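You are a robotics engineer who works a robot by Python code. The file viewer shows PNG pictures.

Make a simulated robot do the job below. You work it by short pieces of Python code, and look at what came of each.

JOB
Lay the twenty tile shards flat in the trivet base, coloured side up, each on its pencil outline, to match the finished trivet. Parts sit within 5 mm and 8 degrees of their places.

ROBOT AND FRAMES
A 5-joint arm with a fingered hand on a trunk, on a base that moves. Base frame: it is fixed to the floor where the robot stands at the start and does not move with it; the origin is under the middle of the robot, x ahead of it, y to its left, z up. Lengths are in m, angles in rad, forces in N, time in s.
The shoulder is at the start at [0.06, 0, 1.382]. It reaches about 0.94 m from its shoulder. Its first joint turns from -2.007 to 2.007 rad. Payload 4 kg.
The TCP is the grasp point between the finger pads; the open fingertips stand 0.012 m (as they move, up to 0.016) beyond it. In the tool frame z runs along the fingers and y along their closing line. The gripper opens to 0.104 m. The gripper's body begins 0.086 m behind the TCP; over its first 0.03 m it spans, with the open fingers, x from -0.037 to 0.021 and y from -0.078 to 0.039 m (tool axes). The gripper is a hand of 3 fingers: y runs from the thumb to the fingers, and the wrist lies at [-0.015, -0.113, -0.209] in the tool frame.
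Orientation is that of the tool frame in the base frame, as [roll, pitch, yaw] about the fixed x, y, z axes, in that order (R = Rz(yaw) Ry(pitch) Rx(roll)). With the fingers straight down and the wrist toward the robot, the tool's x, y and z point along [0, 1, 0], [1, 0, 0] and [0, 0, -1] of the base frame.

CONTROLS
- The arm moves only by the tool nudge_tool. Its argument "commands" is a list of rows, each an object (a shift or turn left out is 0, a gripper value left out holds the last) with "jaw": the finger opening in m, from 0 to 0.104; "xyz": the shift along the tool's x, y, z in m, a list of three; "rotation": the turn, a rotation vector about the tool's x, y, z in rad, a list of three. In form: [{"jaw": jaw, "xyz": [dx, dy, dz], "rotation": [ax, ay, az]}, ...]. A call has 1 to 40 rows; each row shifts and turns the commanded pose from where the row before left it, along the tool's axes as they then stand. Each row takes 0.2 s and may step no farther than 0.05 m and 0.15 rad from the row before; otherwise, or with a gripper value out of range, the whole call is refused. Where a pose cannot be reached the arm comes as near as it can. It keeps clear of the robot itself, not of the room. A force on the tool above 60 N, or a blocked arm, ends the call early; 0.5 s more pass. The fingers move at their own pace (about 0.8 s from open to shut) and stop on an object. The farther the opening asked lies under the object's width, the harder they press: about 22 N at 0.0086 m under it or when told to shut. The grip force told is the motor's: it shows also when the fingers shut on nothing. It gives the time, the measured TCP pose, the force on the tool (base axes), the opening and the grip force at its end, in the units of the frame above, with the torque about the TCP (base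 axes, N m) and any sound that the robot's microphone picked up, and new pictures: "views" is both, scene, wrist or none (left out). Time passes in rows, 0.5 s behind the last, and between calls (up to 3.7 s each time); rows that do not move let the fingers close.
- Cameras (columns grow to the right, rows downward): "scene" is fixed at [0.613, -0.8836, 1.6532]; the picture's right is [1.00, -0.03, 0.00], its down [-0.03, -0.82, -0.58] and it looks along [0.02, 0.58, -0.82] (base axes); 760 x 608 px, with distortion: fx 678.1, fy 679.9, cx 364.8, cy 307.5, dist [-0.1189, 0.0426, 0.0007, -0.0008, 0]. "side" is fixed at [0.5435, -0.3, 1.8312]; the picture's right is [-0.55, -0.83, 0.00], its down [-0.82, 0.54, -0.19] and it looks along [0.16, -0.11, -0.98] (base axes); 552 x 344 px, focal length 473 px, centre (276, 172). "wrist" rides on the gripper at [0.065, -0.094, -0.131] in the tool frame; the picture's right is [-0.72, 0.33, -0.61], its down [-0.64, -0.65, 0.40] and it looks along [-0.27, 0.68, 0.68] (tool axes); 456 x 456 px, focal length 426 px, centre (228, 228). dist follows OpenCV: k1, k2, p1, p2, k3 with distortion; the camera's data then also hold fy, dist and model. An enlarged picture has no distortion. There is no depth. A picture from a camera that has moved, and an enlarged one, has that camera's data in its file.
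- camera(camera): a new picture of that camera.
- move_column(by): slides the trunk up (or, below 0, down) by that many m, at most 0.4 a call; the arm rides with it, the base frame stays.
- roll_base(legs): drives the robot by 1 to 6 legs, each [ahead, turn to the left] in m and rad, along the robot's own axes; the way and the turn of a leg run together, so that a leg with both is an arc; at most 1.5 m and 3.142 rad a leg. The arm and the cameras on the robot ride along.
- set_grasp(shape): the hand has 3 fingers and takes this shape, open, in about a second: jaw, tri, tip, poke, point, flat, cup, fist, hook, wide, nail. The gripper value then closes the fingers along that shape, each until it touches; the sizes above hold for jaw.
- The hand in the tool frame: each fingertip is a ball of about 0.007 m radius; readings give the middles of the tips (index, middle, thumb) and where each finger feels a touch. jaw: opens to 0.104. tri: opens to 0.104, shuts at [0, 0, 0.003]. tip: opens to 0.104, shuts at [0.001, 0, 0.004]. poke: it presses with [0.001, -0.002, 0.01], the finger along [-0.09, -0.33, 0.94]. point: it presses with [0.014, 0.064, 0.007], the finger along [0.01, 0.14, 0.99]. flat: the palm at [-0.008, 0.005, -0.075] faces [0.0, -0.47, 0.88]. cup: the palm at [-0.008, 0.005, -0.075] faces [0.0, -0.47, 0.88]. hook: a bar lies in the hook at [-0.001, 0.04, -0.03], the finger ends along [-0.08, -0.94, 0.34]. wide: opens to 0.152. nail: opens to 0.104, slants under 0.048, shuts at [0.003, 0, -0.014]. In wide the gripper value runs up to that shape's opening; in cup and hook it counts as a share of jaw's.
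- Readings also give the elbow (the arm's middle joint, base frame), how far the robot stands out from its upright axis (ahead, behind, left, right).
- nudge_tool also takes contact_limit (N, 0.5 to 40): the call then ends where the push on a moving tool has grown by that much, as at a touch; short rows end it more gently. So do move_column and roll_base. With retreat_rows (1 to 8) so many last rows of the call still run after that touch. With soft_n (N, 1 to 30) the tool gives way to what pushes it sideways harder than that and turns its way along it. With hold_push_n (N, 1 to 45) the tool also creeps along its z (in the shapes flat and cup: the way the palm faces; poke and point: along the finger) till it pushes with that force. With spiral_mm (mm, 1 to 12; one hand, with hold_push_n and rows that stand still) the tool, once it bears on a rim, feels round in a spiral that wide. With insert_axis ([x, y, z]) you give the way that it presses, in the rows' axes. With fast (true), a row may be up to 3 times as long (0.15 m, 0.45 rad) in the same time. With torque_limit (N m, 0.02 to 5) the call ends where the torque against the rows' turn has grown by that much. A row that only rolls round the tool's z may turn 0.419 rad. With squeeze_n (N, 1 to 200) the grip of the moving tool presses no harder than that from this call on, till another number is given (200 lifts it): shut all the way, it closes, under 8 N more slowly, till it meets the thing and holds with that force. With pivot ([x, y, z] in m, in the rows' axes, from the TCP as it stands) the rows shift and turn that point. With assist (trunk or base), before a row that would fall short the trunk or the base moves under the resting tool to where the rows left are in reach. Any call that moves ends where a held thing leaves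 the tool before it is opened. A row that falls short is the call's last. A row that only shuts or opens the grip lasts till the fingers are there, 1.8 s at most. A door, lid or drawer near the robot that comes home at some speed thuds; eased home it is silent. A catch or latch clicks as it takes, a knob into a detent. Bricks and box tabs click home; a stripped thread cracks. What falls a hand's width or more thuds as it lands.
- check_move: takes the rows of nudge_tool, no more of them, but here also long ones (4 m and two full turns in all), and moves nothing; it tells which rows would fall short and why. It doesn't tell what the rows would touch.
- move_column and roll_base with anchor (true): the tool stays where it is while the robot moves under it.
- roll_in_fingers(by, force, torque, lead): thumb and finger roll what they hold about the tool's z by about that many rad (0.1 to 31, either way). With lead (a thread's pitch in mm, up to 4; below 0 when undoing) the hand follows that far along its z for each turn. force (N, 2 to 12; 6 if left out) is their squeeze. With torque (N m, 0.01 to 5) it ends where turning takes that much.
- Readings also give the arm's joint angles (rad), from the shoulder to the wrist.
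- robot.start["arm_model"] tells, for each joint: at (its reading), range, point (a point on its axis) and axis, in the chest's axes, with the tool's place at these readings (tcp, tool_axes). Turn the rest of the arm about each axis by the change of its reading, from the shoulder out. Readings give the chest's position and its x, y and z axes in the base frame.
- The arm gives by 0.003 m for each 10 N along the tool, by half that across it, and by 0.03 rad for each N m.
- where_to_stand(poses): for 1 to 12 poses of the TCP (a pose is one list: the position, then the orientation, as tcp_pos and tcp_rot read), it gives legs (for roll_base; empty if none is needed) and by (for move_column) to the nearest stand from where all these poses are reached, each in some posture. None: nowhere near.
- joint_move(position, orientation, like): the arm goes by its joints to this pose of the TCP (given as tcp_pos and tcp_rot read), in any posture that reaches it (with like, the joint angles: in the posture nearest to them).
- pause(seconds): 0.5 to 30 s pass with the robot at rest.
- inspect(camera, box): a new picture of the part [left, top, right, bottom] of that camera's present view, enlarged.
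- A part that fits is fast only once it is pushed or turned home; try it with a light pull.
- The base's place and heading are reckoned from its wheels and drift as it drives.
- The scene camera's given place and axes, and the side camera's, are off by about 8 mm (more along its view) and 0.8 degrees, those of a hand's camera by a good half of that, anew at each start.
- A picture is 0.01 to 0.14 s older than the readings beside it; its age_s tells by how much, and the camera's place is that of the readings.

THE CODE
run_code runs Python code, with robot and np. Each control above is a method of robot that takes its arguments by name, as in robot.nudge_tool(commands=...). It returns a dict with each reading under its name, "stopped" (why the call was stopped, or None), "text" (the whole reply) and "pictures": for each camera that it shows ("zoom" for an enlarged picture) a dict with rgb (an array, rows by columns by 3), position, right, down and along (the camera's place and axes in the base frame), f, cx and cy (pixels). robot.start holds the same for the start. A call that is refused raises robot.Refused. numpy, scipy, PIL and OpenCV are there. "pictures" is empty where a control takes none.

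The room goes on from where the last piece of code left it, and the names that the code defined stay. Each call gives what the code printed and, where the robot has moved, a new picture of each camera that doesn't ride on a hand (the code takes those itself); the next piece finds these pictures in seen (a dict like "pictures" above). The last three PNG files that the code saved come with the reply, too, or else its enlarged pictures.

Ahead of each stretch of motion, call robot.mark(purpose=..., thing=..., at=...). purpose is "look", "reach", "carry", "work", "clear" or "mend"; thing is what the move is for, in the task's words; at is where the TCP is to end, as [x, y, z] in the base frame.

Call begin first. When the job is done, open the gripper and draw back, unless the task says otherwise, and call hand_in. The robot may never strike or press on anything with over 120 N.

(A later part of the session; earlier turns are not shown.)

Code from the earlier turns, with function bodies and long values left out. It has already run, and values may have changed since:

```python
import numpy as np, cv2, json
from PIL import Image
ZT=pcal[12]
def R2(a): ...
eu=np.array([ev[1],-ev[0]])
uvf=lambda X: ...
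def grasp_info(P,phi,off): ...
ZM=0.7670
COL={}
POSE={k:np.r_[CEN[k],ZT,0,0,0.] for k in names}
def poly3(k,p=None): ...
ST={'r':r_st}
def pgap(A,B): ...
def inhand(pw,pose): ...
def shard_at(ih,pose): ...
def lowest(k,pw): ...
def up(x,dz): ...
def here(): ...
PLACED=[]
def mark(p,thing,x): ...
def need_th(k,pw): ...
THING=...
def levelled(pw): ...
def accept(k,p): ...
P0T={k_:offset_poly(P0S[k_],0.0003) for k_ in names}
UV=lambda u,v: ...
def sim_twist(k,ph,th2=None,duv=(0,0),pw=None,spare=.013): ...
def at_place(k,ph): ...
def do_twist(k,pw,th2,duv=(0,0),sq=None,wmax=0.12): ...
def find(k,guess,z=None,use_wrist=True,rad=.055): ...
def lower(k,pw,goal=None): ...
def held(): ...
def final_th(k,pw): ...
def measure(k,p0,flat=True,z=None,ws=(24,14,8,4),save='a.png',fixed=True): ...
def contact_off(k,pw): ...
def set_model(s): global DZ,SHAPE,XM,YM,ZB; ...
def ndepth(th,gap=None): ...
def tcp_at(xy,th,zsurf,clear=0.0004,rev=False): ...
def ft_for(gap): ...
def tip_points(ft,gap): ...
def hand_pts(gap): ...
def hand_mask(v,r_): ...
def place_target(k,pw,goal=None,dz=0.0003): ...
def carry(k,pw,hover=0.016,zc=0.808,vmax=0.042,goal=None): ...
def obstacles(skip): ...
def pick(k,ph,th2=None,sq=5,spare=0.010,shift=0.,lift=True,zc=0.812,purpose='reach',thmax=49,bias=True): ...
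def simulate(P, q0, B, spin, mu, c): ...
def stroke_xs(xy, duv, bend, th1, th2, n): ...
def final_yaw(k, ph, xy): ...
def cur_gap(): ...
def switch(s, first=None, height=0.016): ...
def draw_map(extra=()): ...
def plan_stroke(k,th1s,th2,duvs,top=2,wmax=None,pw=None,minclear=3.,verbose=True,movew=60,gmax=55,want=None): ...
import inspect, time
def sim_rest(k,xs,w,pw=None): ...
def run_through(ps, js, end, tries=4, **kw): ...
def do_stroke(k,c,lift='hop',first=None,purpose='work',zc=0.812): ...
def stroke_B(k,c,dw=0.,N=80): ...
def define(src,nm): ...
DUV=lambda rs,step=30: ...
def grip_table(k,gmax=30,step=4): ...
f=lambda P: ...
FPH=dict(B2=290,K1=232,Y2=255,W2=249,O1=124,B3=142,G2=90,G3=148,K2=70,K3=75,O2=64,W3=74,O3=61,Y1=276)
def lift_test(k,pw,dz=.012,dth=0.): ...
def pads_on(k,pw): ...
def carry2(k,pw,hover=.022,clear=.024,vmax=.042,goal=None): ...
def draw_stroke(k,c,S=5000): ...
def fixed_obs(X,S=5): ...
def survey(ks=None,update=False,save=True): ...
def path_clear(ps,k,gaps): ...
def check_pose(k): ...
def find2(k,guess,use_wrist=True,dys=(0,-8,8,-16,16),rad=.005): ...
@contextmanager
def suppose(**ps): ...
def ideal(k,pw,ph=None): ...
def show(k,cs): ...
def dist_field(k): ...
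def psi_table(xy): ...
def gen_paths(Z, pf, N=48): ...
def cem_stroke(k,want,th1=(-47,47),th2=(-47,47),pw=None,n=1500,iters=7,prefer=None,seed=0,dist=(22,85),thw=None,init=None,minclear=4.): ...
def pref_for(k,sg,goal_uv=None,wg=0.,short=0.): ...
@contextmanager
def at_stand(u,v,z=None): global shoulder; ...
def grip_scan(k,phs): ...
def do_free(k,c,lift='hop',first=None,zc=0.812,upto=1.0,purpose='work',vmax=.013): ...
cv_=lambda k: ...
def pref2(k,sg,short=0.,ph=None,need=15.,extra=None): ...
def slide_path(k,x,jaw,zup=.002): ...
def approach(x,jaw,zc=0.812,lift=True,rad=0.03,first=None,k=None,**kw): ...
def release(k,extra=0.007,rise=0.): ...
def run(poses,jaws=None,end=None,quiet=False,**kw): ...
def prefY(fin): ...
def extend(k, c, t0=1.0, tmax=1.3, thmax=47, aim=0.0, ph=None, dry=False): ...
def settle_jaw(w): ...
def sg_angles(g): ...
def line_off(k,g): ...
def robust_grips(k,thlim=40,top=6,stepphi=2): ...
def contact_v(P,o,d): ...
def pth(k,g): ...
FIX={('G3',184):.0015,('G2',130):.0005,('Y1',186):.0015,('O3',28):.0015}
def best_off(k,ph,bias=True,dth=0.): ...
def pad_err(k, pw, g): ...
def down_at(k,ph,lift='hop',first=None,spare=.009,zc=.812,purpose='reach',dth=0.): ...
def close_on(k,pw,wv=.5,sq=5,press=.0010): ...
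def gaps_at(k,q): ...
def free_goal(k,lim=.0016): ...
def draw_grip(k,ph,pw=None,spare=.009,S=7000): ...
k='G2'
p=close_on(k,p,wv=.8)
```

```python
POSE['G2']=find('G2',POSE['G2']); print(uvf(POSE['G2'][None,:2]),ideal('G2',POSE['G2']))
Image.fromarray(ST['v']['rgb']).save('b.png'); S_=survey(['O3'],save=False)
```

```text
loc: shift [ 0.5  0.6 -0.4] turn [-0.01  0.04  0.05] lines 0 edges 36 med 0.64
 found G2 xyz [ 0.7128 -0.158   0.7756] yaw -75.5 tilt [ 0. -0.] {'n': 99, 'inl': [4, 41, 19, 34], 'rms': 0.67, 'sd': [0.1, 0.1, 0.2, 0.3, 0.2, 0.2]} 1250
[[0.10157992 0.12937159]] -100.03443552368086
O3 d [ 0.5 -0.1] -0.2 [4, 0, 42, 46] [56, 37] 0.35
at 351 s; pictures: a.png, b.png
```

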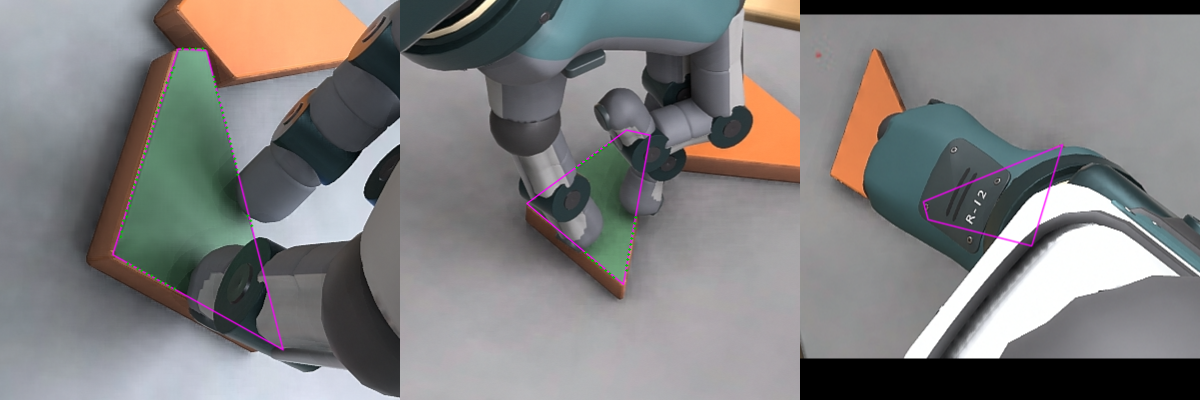

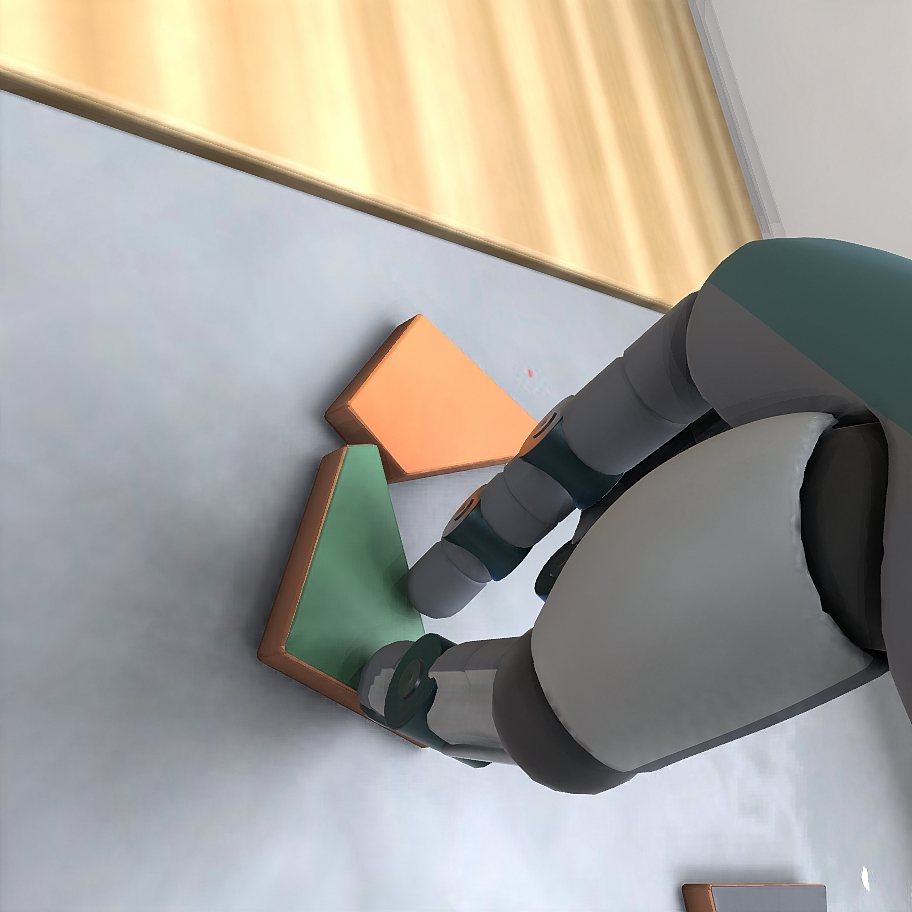

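```python
for ph in(132,133,134,135,136):
    for off in(.001,.002,.003):
        g=grasp_info(P0T['G2'],np.radians(ph),off); print(ph,off,np.round(sg_angles(g)),'com %.1f mar %.1f w %.1f'%(line_off('G2',g)*1e3,g['mar']*1e3,g['w']*1e3),g['edges'])
print(pgap(poly3('G2')[:,:2],poly3('O3')[:,:2]))
POSE['O3']=np.r_[S_['O3'][:2],ZT,S_['O3'][3],0,0]
FIX['G2',134]=.002; FPH['G2']=134
src=inspect.getsource(cem_stroke).replace("q=R_[:,::6];","q=R_[:,skip::6];").replace("far=90):","far=90,skip=0):").replace("[poly3(k,a)[:,:2] for a in c['poses']]","[poly3(k,a)[:,:2] for a in c['poses'][skip//5:]]"); define(src,'cem_stroke')
t0=time.time()
CG2=[c for s in(0,1,2) for c in cem_stroke('G2',-25,th1=(-40,20),th2=(-20,35),seed=s,prefer=pref2('G2',-1,short=-3,need=22),dist=(30,75),minclear=3,skip=12,far=60)[:1]]; show('G2',CG2)
Image.fromarray(cv2.resize(np.hstack([draw_stroke('G2',c,4500) for c in CG2]),None,fx=.6,fy=.6,interpolation=cv2.INTER_AREA)).save('a.png'); print(time.time()-t0)
```

```text
132 0.001 [ 9. 16.] com -0.5 mar 0.0 w 55.0 (10, 2)
132 0.002 [17. 16.] com 0.1 mar 0.1 w 54.5 (0, 2)
132 0.003 [17. 16.] com 1.1 mar 1.1 w 53.9 (0, 2)
133 0.001 [14. 17.] com -0.8 mar 0.0 w 55.0 (10, 2)
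133 0.002 [16. 17.] com 0.1 mar 0.8 w 54.4 (0, 2)
133 0.003 [16. 17.] com 1.1 mar 1.9 w 53.8 (0, 2)
134 0.001 [15. 18.] com -0.9 mar 0.5 w 55.0 (0, 2)
134 0.002 [15. 18.] com 0.1 mar 1.6 w 54.4 (0, 2)
134 0.003 [15. 18.] com 1.1 mar 2.6 w 53.8 (0, 2)
135 0.001 [14. 19.] com -1.0 mar 1.3 w 54.9 (0, 2)
135 0.002 [14. 19.] com 0.0 mar 2.3 w 54.4 (0, 2)
135 0.003 [14. 19.] com 1.0 mar 3.3 w 53.8 (0, 2)
136 0.001 [13. 20.] com -1.0 mar 2.0 w 54.9 (0, 2)
136 0.002 [13. 20.] com 0.0 mar 3.0 w 54.4 (0, 2)
136 0.003 [13. 20.] com 1.0 mar 4.1 w 53.8 (0, 2)
0.0016135791709833702
  G2 th -14>26 duv [-57. -57.] bend -101 w 37 rot [-21. -20. -22. -20. -21. -21. -21. -20. -22.] spread 0.3 score -6 ('index-O3', 10.3) end [0.06  0.086]
  G2 th -16>25 duv [-54. -59.] bend -115 w 36 rot [-21. -20. -22. -21. -20. -21. -21. -21. -22.] spread 0.4 score -6 ('iDIP-O3', 9.7) end [0.063 0.085]
  G2 th -11>34 duv [-40. -71.] bend -82 w 36 rot [-21. -21. -23. -21. -21. -21. -21. -21. -22.] spread 0.4 score -6 ('iDIP-O3', 11.3) end [0.075 0.071]
  G2 th -12>32 duv [-39. -71.] bend -89 w 35 rot [-21. -20. -23. -21. -20. -22. -21. -20. -22.] spread 0.4 score -6 ('iDIP-O3', 10.4) end [0.074 0.073]
  G2 th -20>28 duv [-52. -67.] bend -105 w 37 rot [-21. -19. -22. -21. -20. -20. -21. -20. -22.] spread 0.5 score -7 ('iDIP-O3', 9.3) end [0.066 0.079]
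  G2 th -19>26 duv [-53. -74.] bend -97 w 35 rot [-21. -19. -22. -20. -19. -21. -21. -20. -21.] spread 0.4 score -7 ('iDIP-O3', 9.8) end [0.065 0.073]
     -> [0.06  0.086] yaw -96 ideal -93
     -> [0.075 0.071] yaw -96 ideal -93
     -> [0.066 0.079] yaw -97 ideal -93
104.1176905632019
at 351 s; pictures: a.png
```

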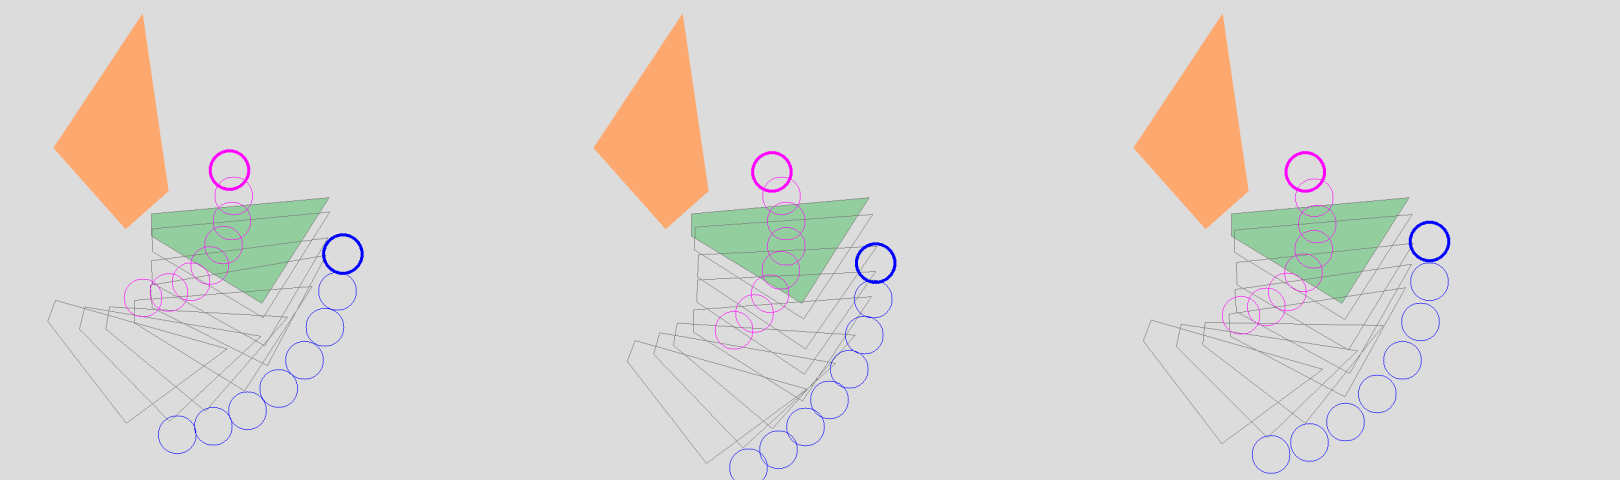

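```python
FIX['G2',135]=.0025; FPH['G2']=135
sim_twist('G2',135,None,(0,0),pw=CG2[1]['poses'][-1],spare=.009)
k='G2'; ST['chk']=0; p=do_free('G2',CG2[1],lift='hop',purpose='mend'); ST['chk']=1; print(ideal(k,p),uvf(p[None,:2])); extend(k,CG2[1],dry=True)
```

```text
G2 135 g 20 com 0.5 mar 2.8 w 54.1 th -9->-11 yaw -96->-93 reach True open [('iDIP-wood', 18.9), ('iDIP-mat', 18.9)] sweep [('iDIP-mat', 17.7), ('tIP-mat', 21.1)]
  way clear ('O3', np.float64(13.6))
t 352.6 n6 err [-1.4  0.5 -0.3] [-0.   0.1  0. ] F [-0.7, 0.6, -1.0] w 0.0365 g 0.0 tips [[0.6, 24.9, 3.7], [0.0, -26.9, 2.9]]   
  loc: shift [ 0.6  0.2 -0.4] turn [-0.02  0.08  0.05] lines 0 edges 46 med 0.90
t 355.5 n13 err [-0.9 -0.4  1. ] [-0.   0.2 -0.1] F [0.2, -0.6, -0.5] w 0.0365 g 0.1 tips [[0.6, 24.9, 3.7], [0.0, -26.9, 2.9]]   
  expected xyz [ 0.665  -0.1159  0.7758] yaw -96.5 tilt [0. 0.]
  loc: shift [ 0.3 -1.2  0.1] turn [-0.    0.03 -0.07] lines 0 edges 28 med 0.49
 found G2 xyz [ 0.6702 -0.11    0.7758] yaw -102.5 tilt [0.1 0.1] {'n': 141, 'inl': [7, 42, 24, 52], 'rms': 0.96, 'sd': [0.2, 0.1, 0.2, 0.3, 0.2, 0.2]}
-92.98453944894976 [[0.068086   0.07460917]]
  heading error along the arc [-10. -10. -10. -10. -10.  -9. -10. -11. -12. -12. -13. -14. -15. -15.]
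at 356 s; pictures: scene, side, a.png
```

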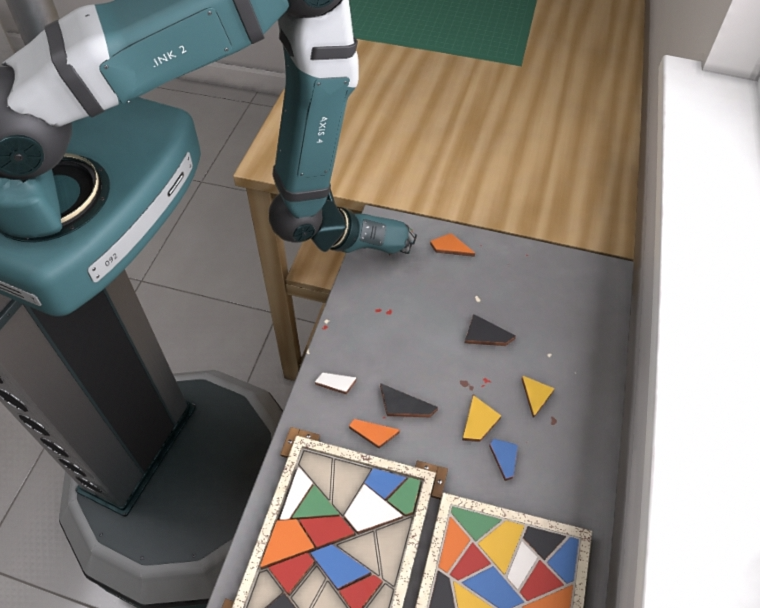

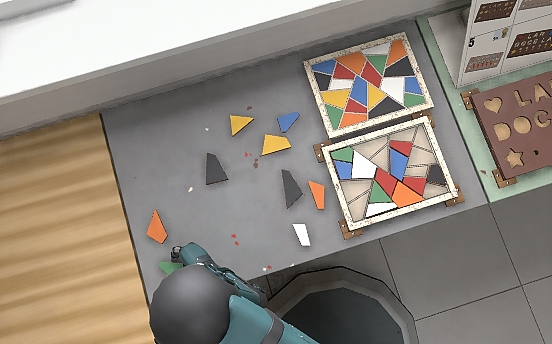

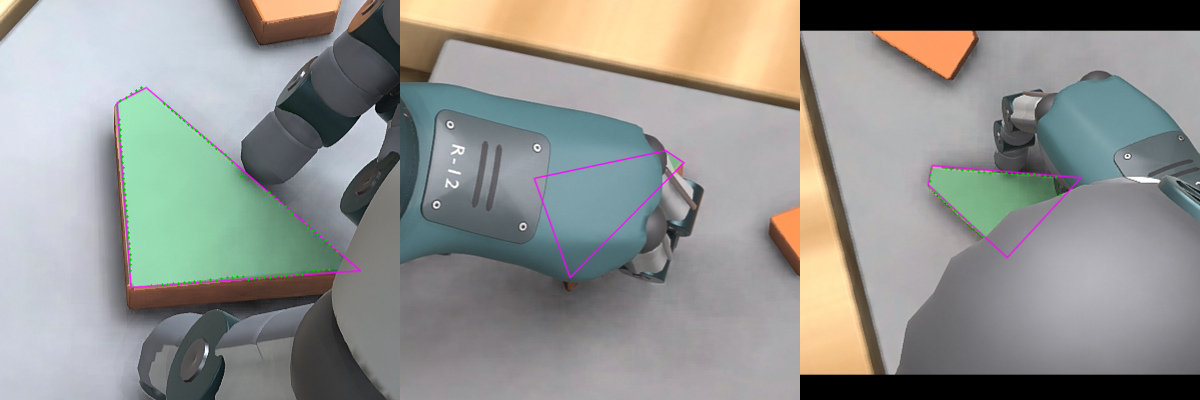

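```python
ST['chk']=0; p=down_at(k,135,lift='hop',first=cur_gap()+.004,spare=.008,purpose='mend'); ST['chk']=1
```

```text
G2 g 20 com 0.5 mar 2.8 w 54.1 th -4.3 -> -11.3 ('iDIP-wood', 17.6)
  way clear ('O3', np.float64(15.3))
t 359.0 n14 err [ 1.1 -1.  -0.7] [ 0.1 -0.  -0.1] F [-0.8, 0.1, -0.4] w 0.0606 g 0.1 tips [[-0.6, 38.1, 3.9], [-0.2, -38.6, 3.0]]   
  loc: shift [0. 0. 0.] turn [0. 0. 0.] lines 0 edges 0 med 9.00
  hand by shard [-0.3  0.8  0.6]
  G2 xyz [ 0.6696 -0.1097  0.7758] yaw -102.2 tilt [ 0.1 -0. ] | d [-0.5  0.3  0. ] 0.2 inl [8, 50, 31, 51] rms 0.9 cams [76, 74, 0] sd [0.1, 0.1, 0.1, 0.3, 0.2, 0.2]
  pads: sideways [0.1 0.5] gaps [5.9 2.8]
at 359 s; pictures: scene, side, a.png
```

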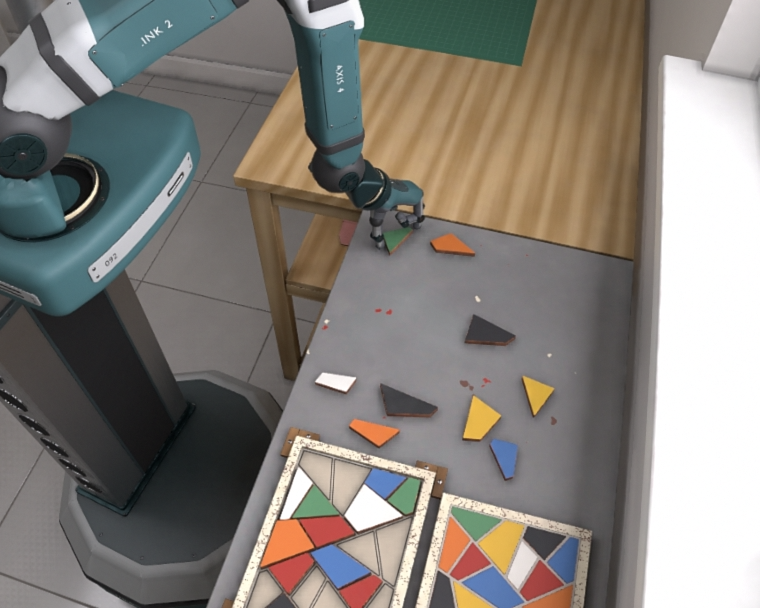

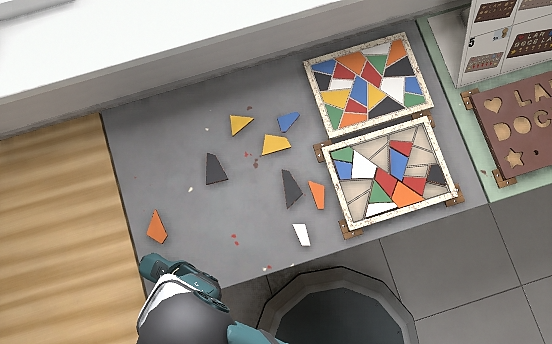

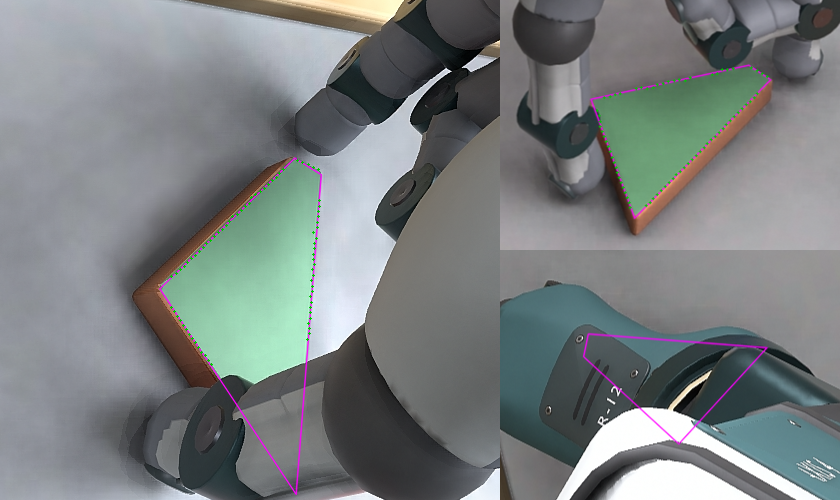

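```python
def pinch(sq,dp=(0,0,0)):
    p,R=ST['cmd']; p=p+np.array(dp)
    return run([(p,R)]*4,jaws=[None,0.0,None,None],squeeze_n=sq)
p=close_on(k,p,wv=.7,press=.0012); print(held())
```

```text
pads: sideways [0.1 0.5] gaps [5.9 2.8]
  trim [-0.9 -0.8 -1.6]
t 360.3 n4 err [-0.3  0.1  2. ] [ 0.2 -0.1 -0.1] F [0.8, 0.3, 3.4] w 0.0504 g 4.7 tips [[0.6, 30.7, 3.9], [-0.6, -35.3, 3.2]] touch [[0.7, 30.4, 8.6], None, [-0.8, -32.0, 6.1]]  {'mean force': [0.0, -0.34, 3.07]}
  loc: shift [0. 0. 0.] turn [0. 0. 0.] lines 0 edges 0 med 9.00
  hand by shard [-0.2  1.1  2. ]
  G2 xyz [ 0.6686 -0.1105  0.7757] yaw -102.7 tilt [0.  0.1] | d [-1.  -0.7 -0. ] -0.5 inl [0, 41, 12, 50] rms 0.86 cams [66, 61, 0] sd [0.1, 0.1, 0.1, 0.3, 0.2, 0.2]
  pads: sideways [0.6 0.4] gaps [-1.3 -0.7]
  balls in shard frame [[-30.5, 25.3, 0.5], [17.2, -20.4, 1.2]] dist to side [6.  6.2]
  touches [[-30.1, 25.3, -4.2], [15.2, -17.8, -1.7]] [5.7 3. ]
  touch line off CoM 2.5
  need th -11.5 at -4.3
True
at 360 s; pictures: scene, side, a.png
```

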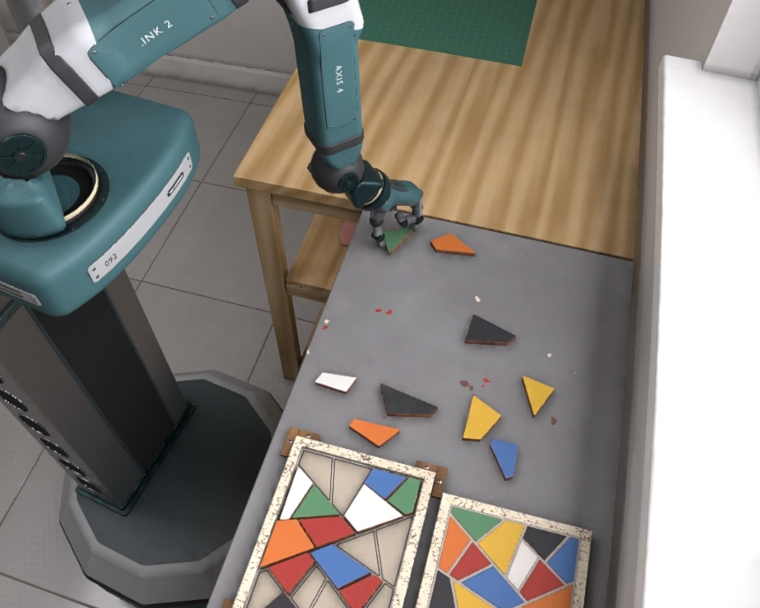

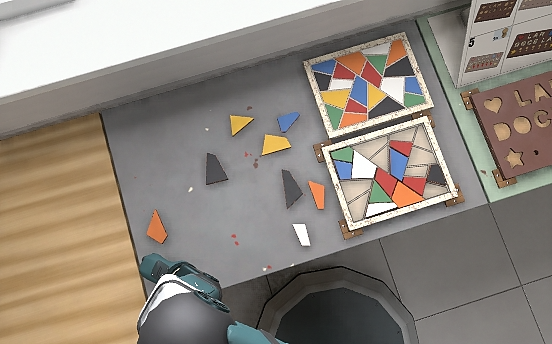

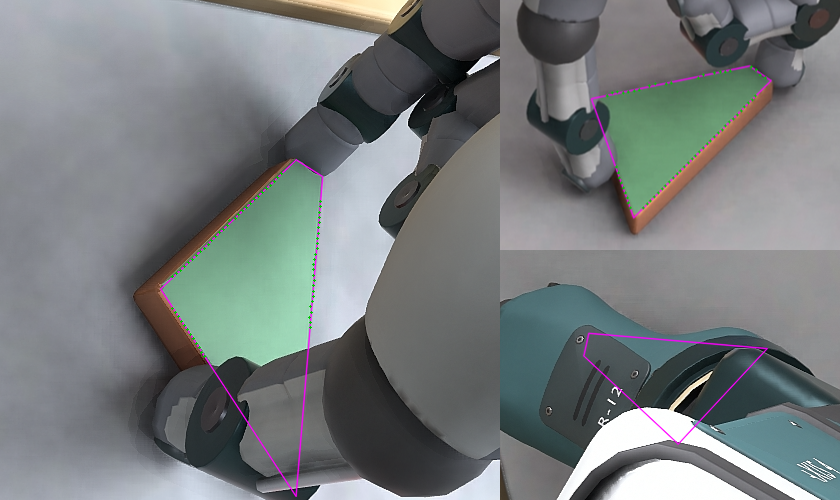

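```python
def lift_test(k,pw,dz=.016):
    h=here(); q=pw.copy(); q[2]=ZT; q[4:]=0; ih=inhand(q,ST['cmd']); x=up(h,dz); p_,R_=ST['cmd']
    zs=np.array([.05,.12,.21,.33,.5,.72,.9,1.])*dz
    mark('carry',THING[k],x); r=run([(p_+[0,0,a],R_) for a in zs],end=x)
    if r['stopped'] or not held(): print('LOST'); return None
    p=measure(k,shard_at(ih,ST['cmd']),flat=False); print('  lowest over mat %.1f'%((lowest(k,p)-ZM)*1e3)); pads_on(k,p); pad_err(k,p,ST['g']); return p
p1=lift_test(k,p,.017)
```

```text
t 362.2 n8 err [ 0.8 -0.3  0.6] [ 0.1 -0.  -0.1] F [0.0, 0.2, 0.3] w 0.0493 g 5.7 tips [[0.6, 30.7, 3.9], [0.5, -34.1, 3.2]] touch [[-0.3, 25.8, 4.9], None, [-2.3, -27.7, 3.4]]  
  loc: shift [0. 0. 0.] turn [0. 0. 0.] lines 0 edges 0 med 9.00
  hand by shard [-0.2  0.3  0.3]
  G2 xyz [ 0.6683 -0.1111  0.7918] yaw -102.2 tilt [0.7 0.3] | d [-0.3 -0.7 -1. ] 0.5 inl [3, 49, 19, 55] rms 0.67 cams [63, 68, 0] sd [0.1, 0.1, 0.1, 0.2, 0.5, 0.3]
  lowest over mat 15.7
  balls in shard frame [[-30.1, 25.9, -0.4], [15.5, -20.2, 0.4]] dist to side [6.1 5.2]
  touches [[-26.0, 23.1, -1.3], [13.0, -13.6, 0.5]] [ 1.1 -1.7]
  touch line off CoM 1.0
  pads: sideways [-0.1  0.3] gaps [-1.  -2.1]
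at 362 s; pictures: scene, side, a.png
```

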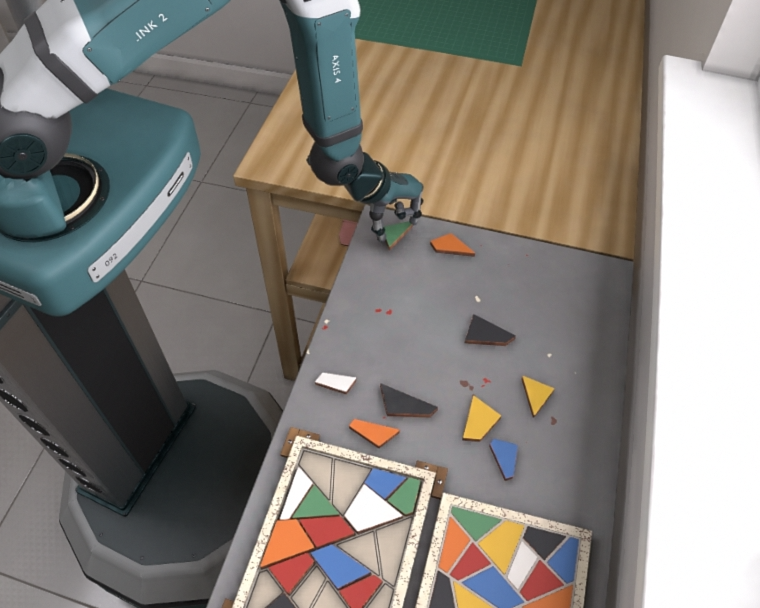

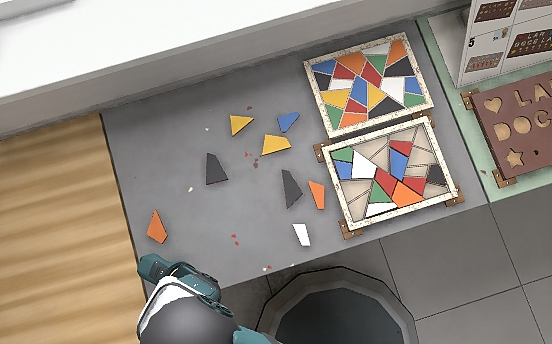

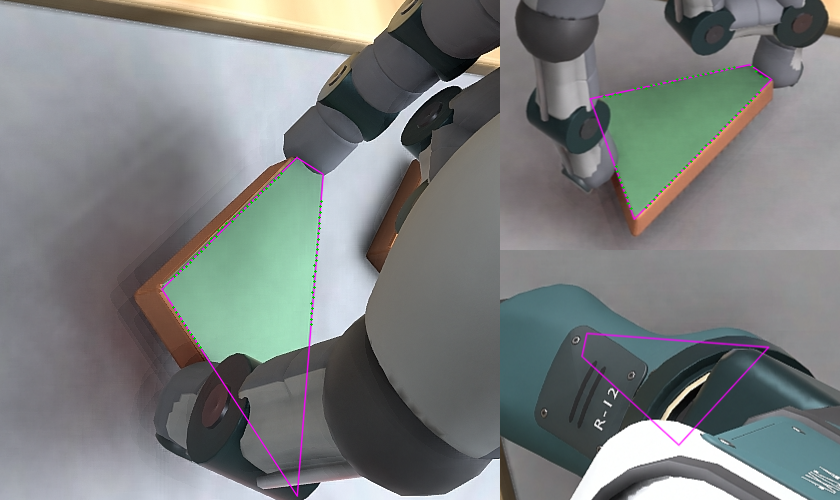

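```python
goal=free_goal(k)
p3=carry2(k,p1,hover=.019,clear=.032,goal=goal)
if p3 is not None: p4=lower(k,p3,goal)
```

```text
goal shift [-0.2  0.4  0. ] {'R1': np.float64(3.1), 'Y2': np.float64(3.4), 'O2': np.float64(4.0), 'rim': np.float64(2.6)}
  swing -0.7, th -4.3 -> -11.1, z 0.7879 0.8042 0.8002
t 366.7 n21 err [ 0.8 -0.  -0.8] [0.1 0.1 0.1] F [-0.2, 0.4, -0.3] w 0.0490 g 4.9 tips [[0.6, 30.7, 3.9], [0.5, -34.1, 3.2]] touch [[-1.6, 26.6, 3.9], None, [-1.7, -27.9, 4.0]]  
  loc: shift [ 0.2 -0.7 -1. ] turn [-0.03  0.03 -0.06] lines 76 edges 75 med 0.33
  G2 xyz [ 0.5941 -0.743   0.8037] yaw -170.5 tilt [-5.3  3.2] | d [ 0.3 -0.8 -0.9] 0.1 inl [0, 30, 11, 24] rms 0.16 cams [63, 0, 2] sd [0.3, 1.3, 1.3, 0.6, 1.1, 1.3]
  lowest over floor 15.8
  balls in shard frame [[-29.8, 26.1, -1.1], [15.8, -20.0, 0.2]] dist to side [5.9 5.2]
  touches [[-25.3, 24.7, -0.9], [13.0, -14.0, -0.4]] [ 1.4 -1.4]
  touch line off CoM 0.7
  swing 6.2 deg, th -11.1 -> -11.1, shift [ -0.4   0.7 -10. ] tips need [7.2 0.1] bottom over floor at release 7.8 mm
t 367.8 n4 err [-0.2 -0.7  0.4] [-0.   0.1  0.1] F [0.0, 0.2, 1.6] w 0.0490 g 5.0 tips [[0.6, 30.7, 3.9], [0.5, -34.1, 3.2]] touch [[0.7, 28.1, 5.8], None, [-1.8, -28.5, 2.7]]  
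  loc: shift [-0.3 -0.7  0. ] turn [-0.01  0.02  0.01] lines 64 edges 84 med 0.31
  G2 xyz [ 0.5939 -0.7433  0.7939] yaw -170.8 tilt [-5.7  3.5] | d [ 0.1 -1.   0.2] -0.3 inl [0, 29, 11, 25] rms 0.13 cams [65, 0, 0] sd [0.4, 1.9, 1.8, 0.6, 1.5, 1.2]
  held: off goal [ 0.  -1.  -0.3] lowest 5.8
at 368 s; pictures: scene, side, a.png
```

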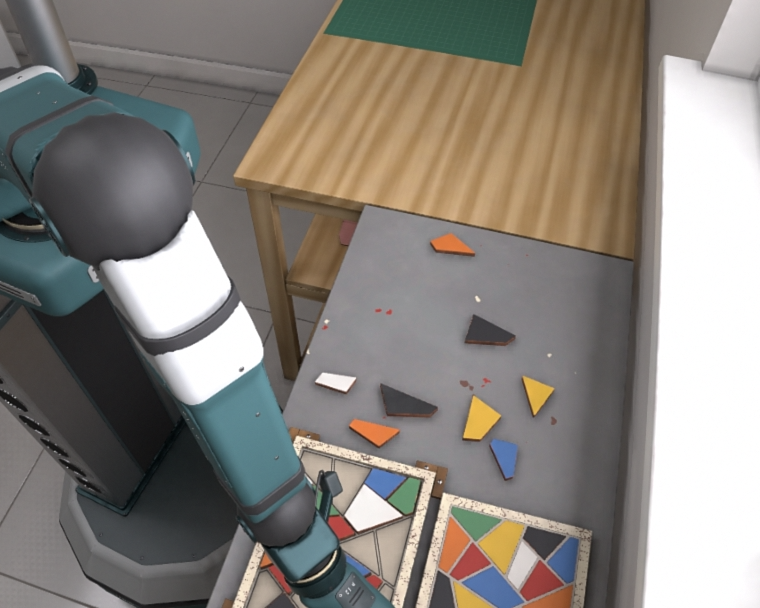

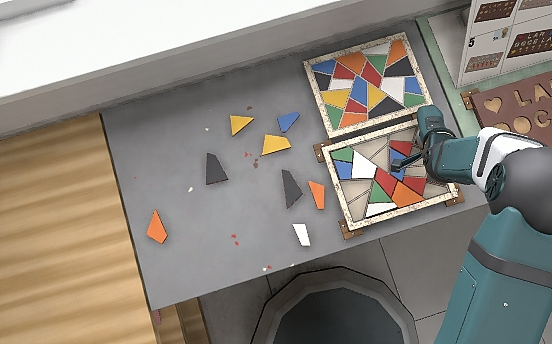

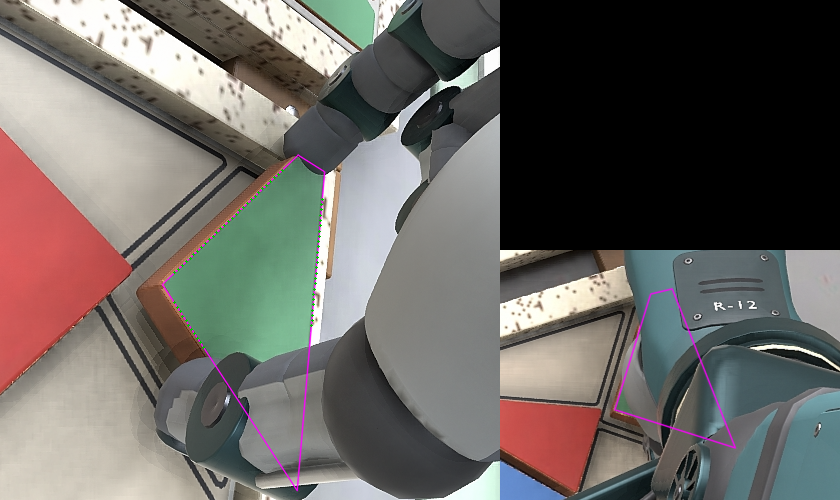

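```python
p_,R_=ST['cmd']; d_=np.r_[-.0012*eu,.0004]; mark('carry',THING[k],p_+d_); run([(p_+d_,R_)])
p4=measure(k,p4+np.r_[d_,0,0,0],flat=False,ws=(8,4)); print(np.round((levelled(p4)[0]-goal)[:2]*1e3,1))
p=release(k,extra=.008)
if p is not None: accept(k,p)
```

```text
t 368.3 n1 err [-0.4 -0.1 -0.1] [ 0.1 -0.   0.1] F [0.2, 0.2, 0.5] w 0.0490 g 4.9 tips [[0.6, 30.7, 3.9], [0.5, -34.1, 3.2]] touch [[-0.5, 27.0, 4.9], None, [-1.6, -28.3, 3.6]]  
  loc: shift [-0.6 -0.8 -0.5] turn [-0.03  0.01 -0.04] lines 69 edges 85 med 0.28
  G2 xyz [ 0.5938 -0.7419  0.7942] yaw -171.0 tilt [-5.4  3.4] | d [-0.4  0.3 -0.1] -0.2 inl [0, 30, 10, 24] rms 0.12 cams [63, 0, 1] sd [0.4, 1.6, 1.6, 0.6, 1.3, 1.3]
[0.  0.4]
t 369.6 n1 err [-0.4 -0.1 -0.3] [ 0.1 -0.   0.1] F [-0.4, 0.3, -0.4] w 0.0621 g 0.1 tips [[-0.2, 38.8, 4.3], [0.0, -39.8, 3.1]]   {'mean force': [-0.16, -0.28, 0.24]}
  loc: shift [-0.5 -0.8 -0.7] turn [-0.04  0.01 -0.05] lines 44 edges 82 med 0.34
  G2 xyz [ 0.5925 -0.7415  0.7863] yaw -170.7 tilt [-0.1  0. ] | d [-1.6  1.2  0.7] -0.2 inl [4, 31, 17, 27] rms 0.23 cams [75, 0, 4] sd [0.2, 1.0, 1.0, 0.4, 0.8, 0.6]
  released: off [-1.6  1.2  0.7] -0.2 deg
  loc: shift [-0.5 -0.8 -0.7] turn [-0.04  0.01 -0.07] lines 43 edges 82 med 0.38
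  G2 xyz [ 0.5926 -0.742   0.7858] yaw -170.8 tilt [-0.1 -0. ] | d [ 0.1 -0.5  0.2] -0.1 inl [4, 31, 17, 27] rms 0.35 cams [75, 0, 4] sd [0.1, 0.3, 0.3, 0.3, 0.2, 0.2]
G2 placed, off [-1.5  0.7] mm -0.2 deg 12
at 370 s; pictures: scene, side, a.png
```

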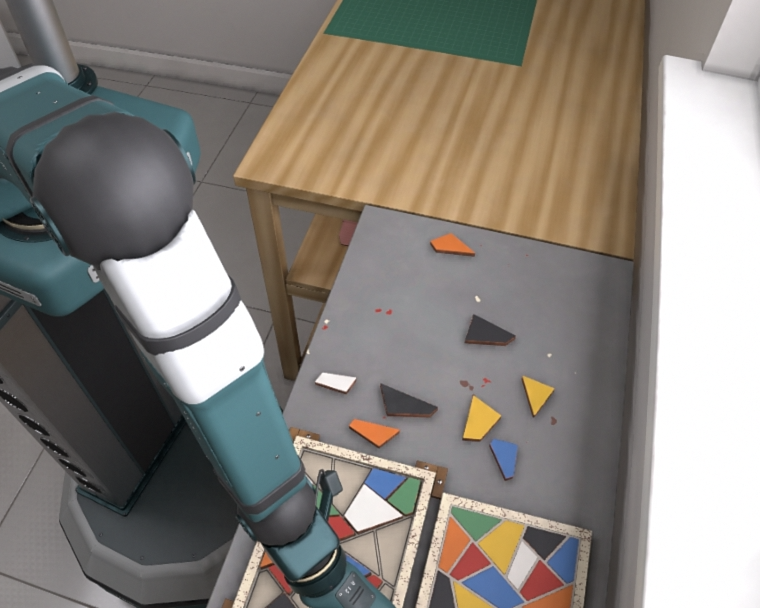

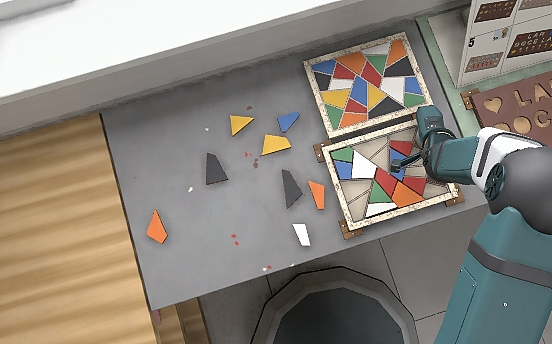

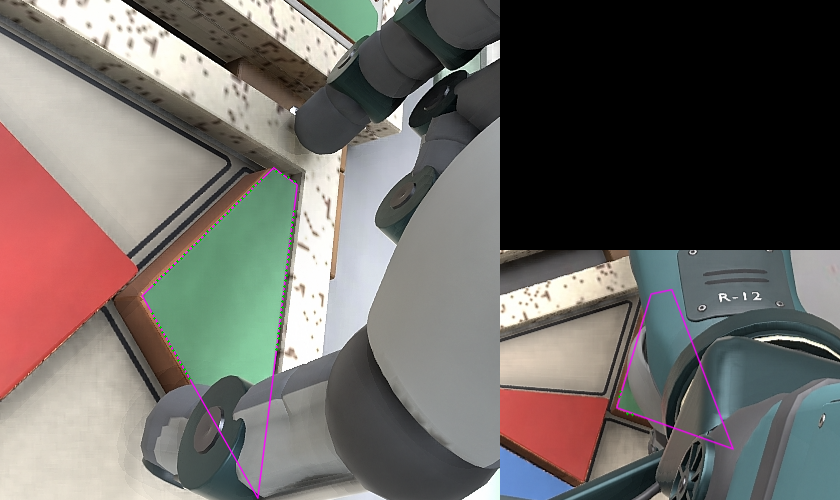

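```python
k='Y2'; p=down_at(k,254,lift=True,zc=.815,spare=.009)
p=close_on(k,p,press=.0009); print(held())
if held():
    p=do_twist(k,p,final_th(k,p),(-.004,-.004)); print(held(), contact_off(k,p), np.degrees(need_th(k,p)), np.degrees(ST['th'])); pads_on(k,p)
```

```text
check Y2 0.2 mm 0.2 deg [21, 40, 43, 58]
Y2 g 14 com 0.0 mar 21.5 w 37.0 th 11.8 -> -7.5 ('index-B2', 7.0)
  way clear ('B2', np.float64(7.0))
t 372.7 n14 err [ 1.2 -1.8 -0.5] [-0.1  0.1 -0. ] F [0.2, 0.2, -0.1] w 0.0459 g 0.1 tips [[-0.2, 29.9, 4.3], [-0.3, -31.4, 2.7]]   
  loc: shift [ 0.1 -1.3 -0.5] turn [-0.02  0.05 -0.04] lines 0 edges 44 med 0.51
  Y2 xyz [ 0.7763 -0.4544  0.7757] yaw 74.6 tilt [-0.1 -0.3] | d [-0.   0.1 -0. ] 0.2 inl [9, 53, 54, 56] rms 0.81 cams [96, 44, 43] sd [0.1, 0.1, 0.2, 0.2, 0.2, 0.2]
  pads: sideways [-1.2 -1.3] gaps [6.6 3.8]
  pads: sideways [-1.2 -1.3] gaps [6.6 3.8]
  trim [-0.4  1.5 -0.6]
t 374.6 n4 err [ 1.2 -0.  -0.7] [-0.1  0.1  0.1] F [-0.2, -0.2, 0.6] w 0.0316 g 2.7 tips [[0.2, 23.9, 4.4], [0.3, -24.9, 2.6]] touch [[0.6, 18.1, 3.3], None, [1.0, -19.0, 4.1]]  {'mean force': [-0.19, 0.26, 0.33]}
  loc: shift [ 0.1 -1.1 -0.4] turn [-0.02  0.05 -0.03] lines 0 edges 44 med 0.56
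  Y2 xyz [ 0.7766 -0.4539  0.7756] yaw 74.4 tilt [-0.1 -0.5] | d [ 0.3  0.5 -0.1] -0.2 inl [12, 41, 53, 51] rms 0.82 cams [77, 45, 41] sd [0.1, 0.1, 0.2, 0.2, 0.2, 0.2]
  pads: sideways [-0.3 -0.7] gaps [-0.6 -1.6]
  balls in shard frame [[-8.7, -24.6, -0.4], [4.5, 22.4, 1.8]] dist to side [6.5 5.6]
  touches [[-7.0, -19.0, 0.8], [3.8, 16.5, 0.4]] [ 0.8 -0.4]
  touch line off CoM -1.1
  need th -7.6 at 11.8
True
t 377.0 n10 err [ 0.7 -1.  -0.2] [-0.1 -0.2  0.1] F [1.7, -0.3, 3.2] w 0.0345 g 4.6 tips [[0.2, 23.9, 4.4], [0.3, -24.9, 2.6]] touch [[1.8, 19.8, 5.5], None, [2.0, -21.0, 4.9]]  
  hand turned 30.3
  loc: shift [0.1 0.  0.3] turn [ 0.01  0.01 -0.01] lines 0 edges 41 med 0.32
  Y2 xyz [ 0.7732 -0.4477  0.7757] yaw 103.6 tilt [ 0.4 -1.1] | d [-0.2  1.1  0. ] -1.0 inl [18, 35, 52, 48] rms 0.68 cams [77, 81, 4] sd [0.1, 0.1, 0.1, 0.2, 0.3, 0.4]
True (-0.4468527392366848, 13.101338401946993) -8.38777957002738 -9.378635118355458
  balls in shard frame [[-8.5, -24.3, -0.5], [4.4, 22.8, 2.2]] dist to side [6.1 5.9]
  touches [[-6.1, -20.6, -1.8], [4.7, 18.8, -0.4]] [1.7 1.9]
  touch line off CoM -0.4
at 377 s; pictures: scene, side, a.png
```

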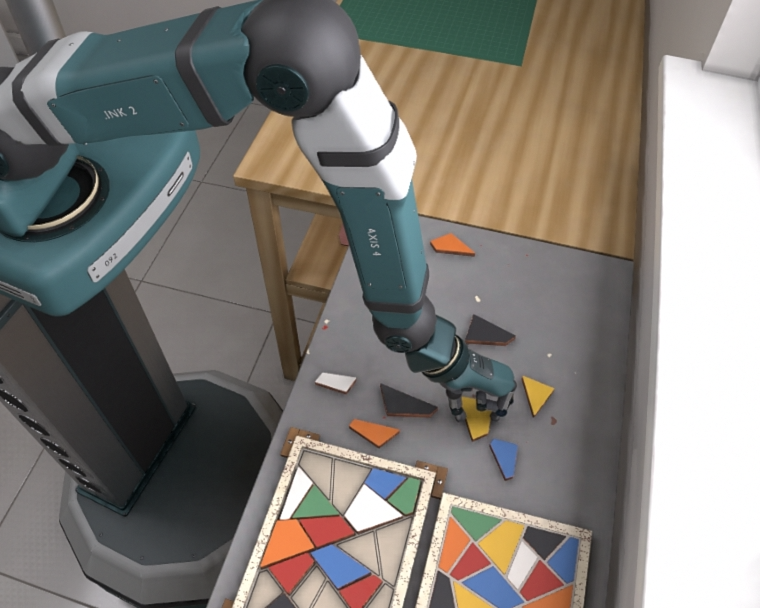

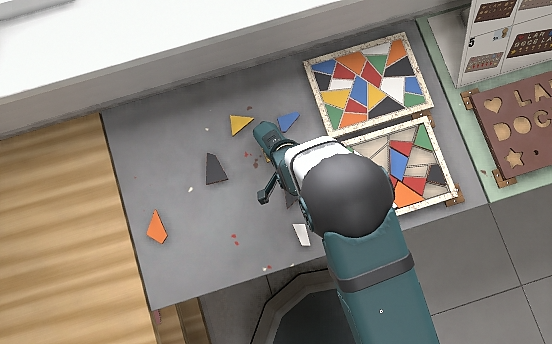

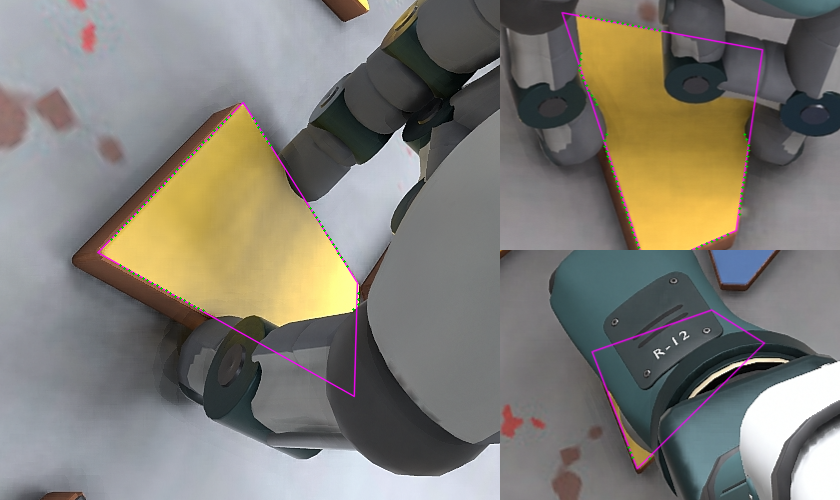

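```python
p1=lift_test(k,p,.017)
```

```text
t 379.0 n8 err [-0.9  0.2 -1. ] [-0.  -0.2 -0.1] F [-0.3, -0.3, -0.2] w 0.0340 g 3.4 tips [[0.2, 23.9, 4.4], [-0.2, -26.0, 3.6]] touch [[1.3, 18.7, 3.9], None, [1.0, -20.0, 3.8]]  
  loc: shift [-0.1  0.1  0.2] turn [ 0.02  0.01 -0.02] lines 0 edges 43 med 0.34
  Y2 xyz [ 0.772  -0.4482  0.7923] yaw 103.6 tilt [-8.3 -1.6] | d [-1.2 -0.5 -0.5] -0.0 inl [15, 39, 51, 44] rms 0.81 cams [77, 82, 5] sd [0.1, 0.1, 0.1, 0.2, 0.3, 0.5]
  lowest over mat 11.5
  balls in shard frame [[-8.2, -25.4, -0.8], [4.1, 23.0, 1.6]] dist to side [7. 6.]
  touches [[-5.8, -20.7, -0.2], [3.8, 16.9, 1.1]] [ 1.6 -0.1]
  touch line off CoM -0.5
  pads: sideways [ 0.4 -0.5] gaps [ 0.1 -1.1]
at 379 s; pictures: scene, side, a.png
```

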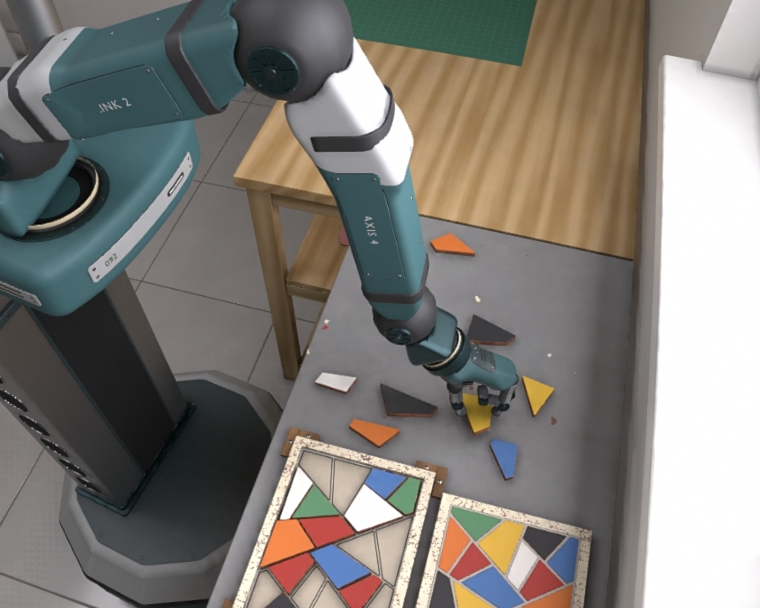

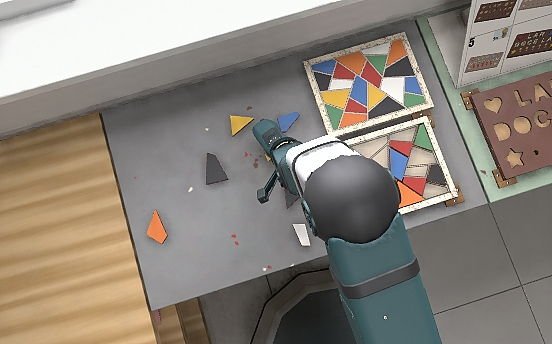

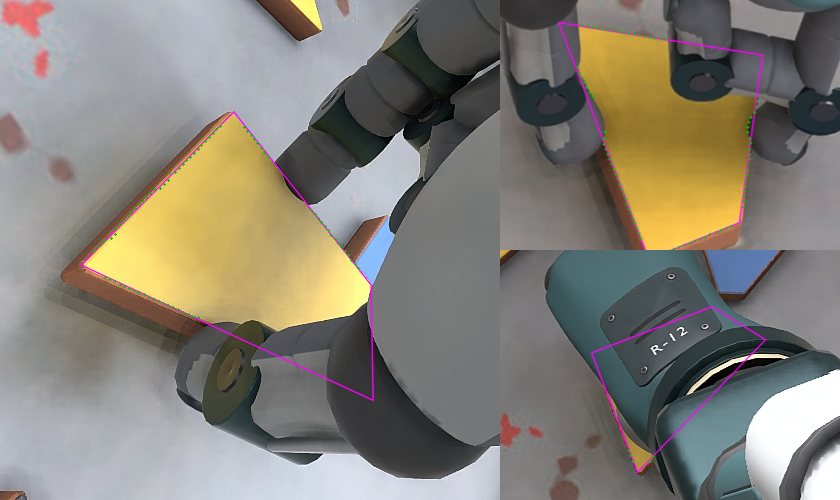

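```python
print(k, PLACED, ST['r']['time_s'])
assert k=='Y2' and 'Y2' not in PLACED and held()
p1=measure(k,p1,flat=False,ws=(14,8,4)); pads_on(k,p1)
assert lowest(k,p1)-ZM>.006
goal=free_goal(k)
p3=carry2(k,p1,hover=.020,clear=.030,goal=goal)
if p3 is not None: p4=lower(k,p3,goal)
```

```text
Y2 ['W1', 'R3', 'B1', 'R1', 'R2', 'G1', 'O1', 'B3', 'K1', 'W2', 'G3', 'G2'] 379.0
  loc: shift [-0.1  0.1  0.2] turn [ 0.02  0.01 -0.02] lines 0 edges 43 med 0.29
  Y2 xyz [ 0.772  -0.4481  0.7922] yaw 103.8 tilt [-8.3 -1.7] | d [ 0.   0.1 -0.1] 0.2 inl [15, 39, 45, 44] rms 0.78 cams [77, 82, 5] sd [0.1, 0.1, 0.1, 0.2, 0.3, 0.4]
  balls in shard frame [[-8.4, -25.3, -0.7], [4.1, 23.0, 1.7]] dist to side [6.9 6.1]
  touches [[-6.0, -20.6, -0.1], [3.7, 16.9, 1.3]] [1.6 0. ]
  touch line off CoM -0.6
  goal shift [-0.4  0.6  0. ] {'R1': np.float64(3.2), 'K1': np.float64(3.6), 'B3': np.float64(3.6), 'G2': np.float64(3.0), 'W3': np.float64(3.7), 'rim': np.float64(2.8)}
  swing 8.2, th -9.4 -> -8.4, z 0.7894 0.8080 0.8025
t 382.1 n14 err [1.6 0.2 0.9] [-0.4 -0.   0.2] F [-0.5, -1.1, 0.1] w 0.0341 g 2.8 tips [[0.2, 23.9, 4.4], [-0.2, -26.0, 3.6]] touch [[0.6, 17.9, 4.4], None, [0.7, -19.7, 4.3]]  
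  loc: shift [ 0.3 -1.1  0.2] turn [-0.14  0.03  0.05] lines 109 edges 146 med 0.35
  Y2 xyz [ 0.5614 -0.7143  0.8054] yaw 64.5 tilt [-7.   3.5] | d [ 0.6 -0.9  0.1] 0.6 inl [0, 29, 54, 32] rms 0.57 cams [78, 2, 36] sd [0.1, 0.3, 0.4, 0.3, 0.5, 0.7]
  lowest over floor 15.1
  balls in shard frame [[-9.0, -25.2, -0.8], [3.9, 23.0, 1.6]] dist to side [7.1 6.1]
  touches [[-7.0, -19.5, -0.7], [3.1, 16.8, 0.7]] [ 1.2 -0.2]
  touch line off CoM -1.5
  swing 7.6 deg, th -8.4 -> -8.0, shift [ -0.6   0.8 -10.9] tips need [ 9.4 -0. ] bottom over floor at release 9.1 mm
t 383.2 n4 err [ 0.7 -0.5 -0.3] [-0.   0.2  0.1] F [-0.4, -0.3, -0.6] w 0.0341 g 2.7 tips [[0.2, 23.9, 4.4], [-0.2, -26.0, 3.6]] touch [[1.0, 17.9, 3.7], None, [1.1, -20.0, 3.8]]  
  loc: shift [-0.1 -1.4 -0.2] turn [-0.1   0.16  0.13] lines 96 edges 157 med 0.31
  Y2 xyz [ 0.5603 -0.7138  0.794 ] yaw 63.9 tilt [-6.8  3.4] | d [-0.5 -0.4 -0.5] -0.1 inl [0, 30, 54, 30] rms 0.35 cams [78, 0, 36] sd [0.2, 0.4, 0.6, 0.3, 0.5, 0.7]
  held: off goal [-0.5 -0.3 -0.1] lowest 3.8
at 383 s; pictures: scene, side, a.png
```

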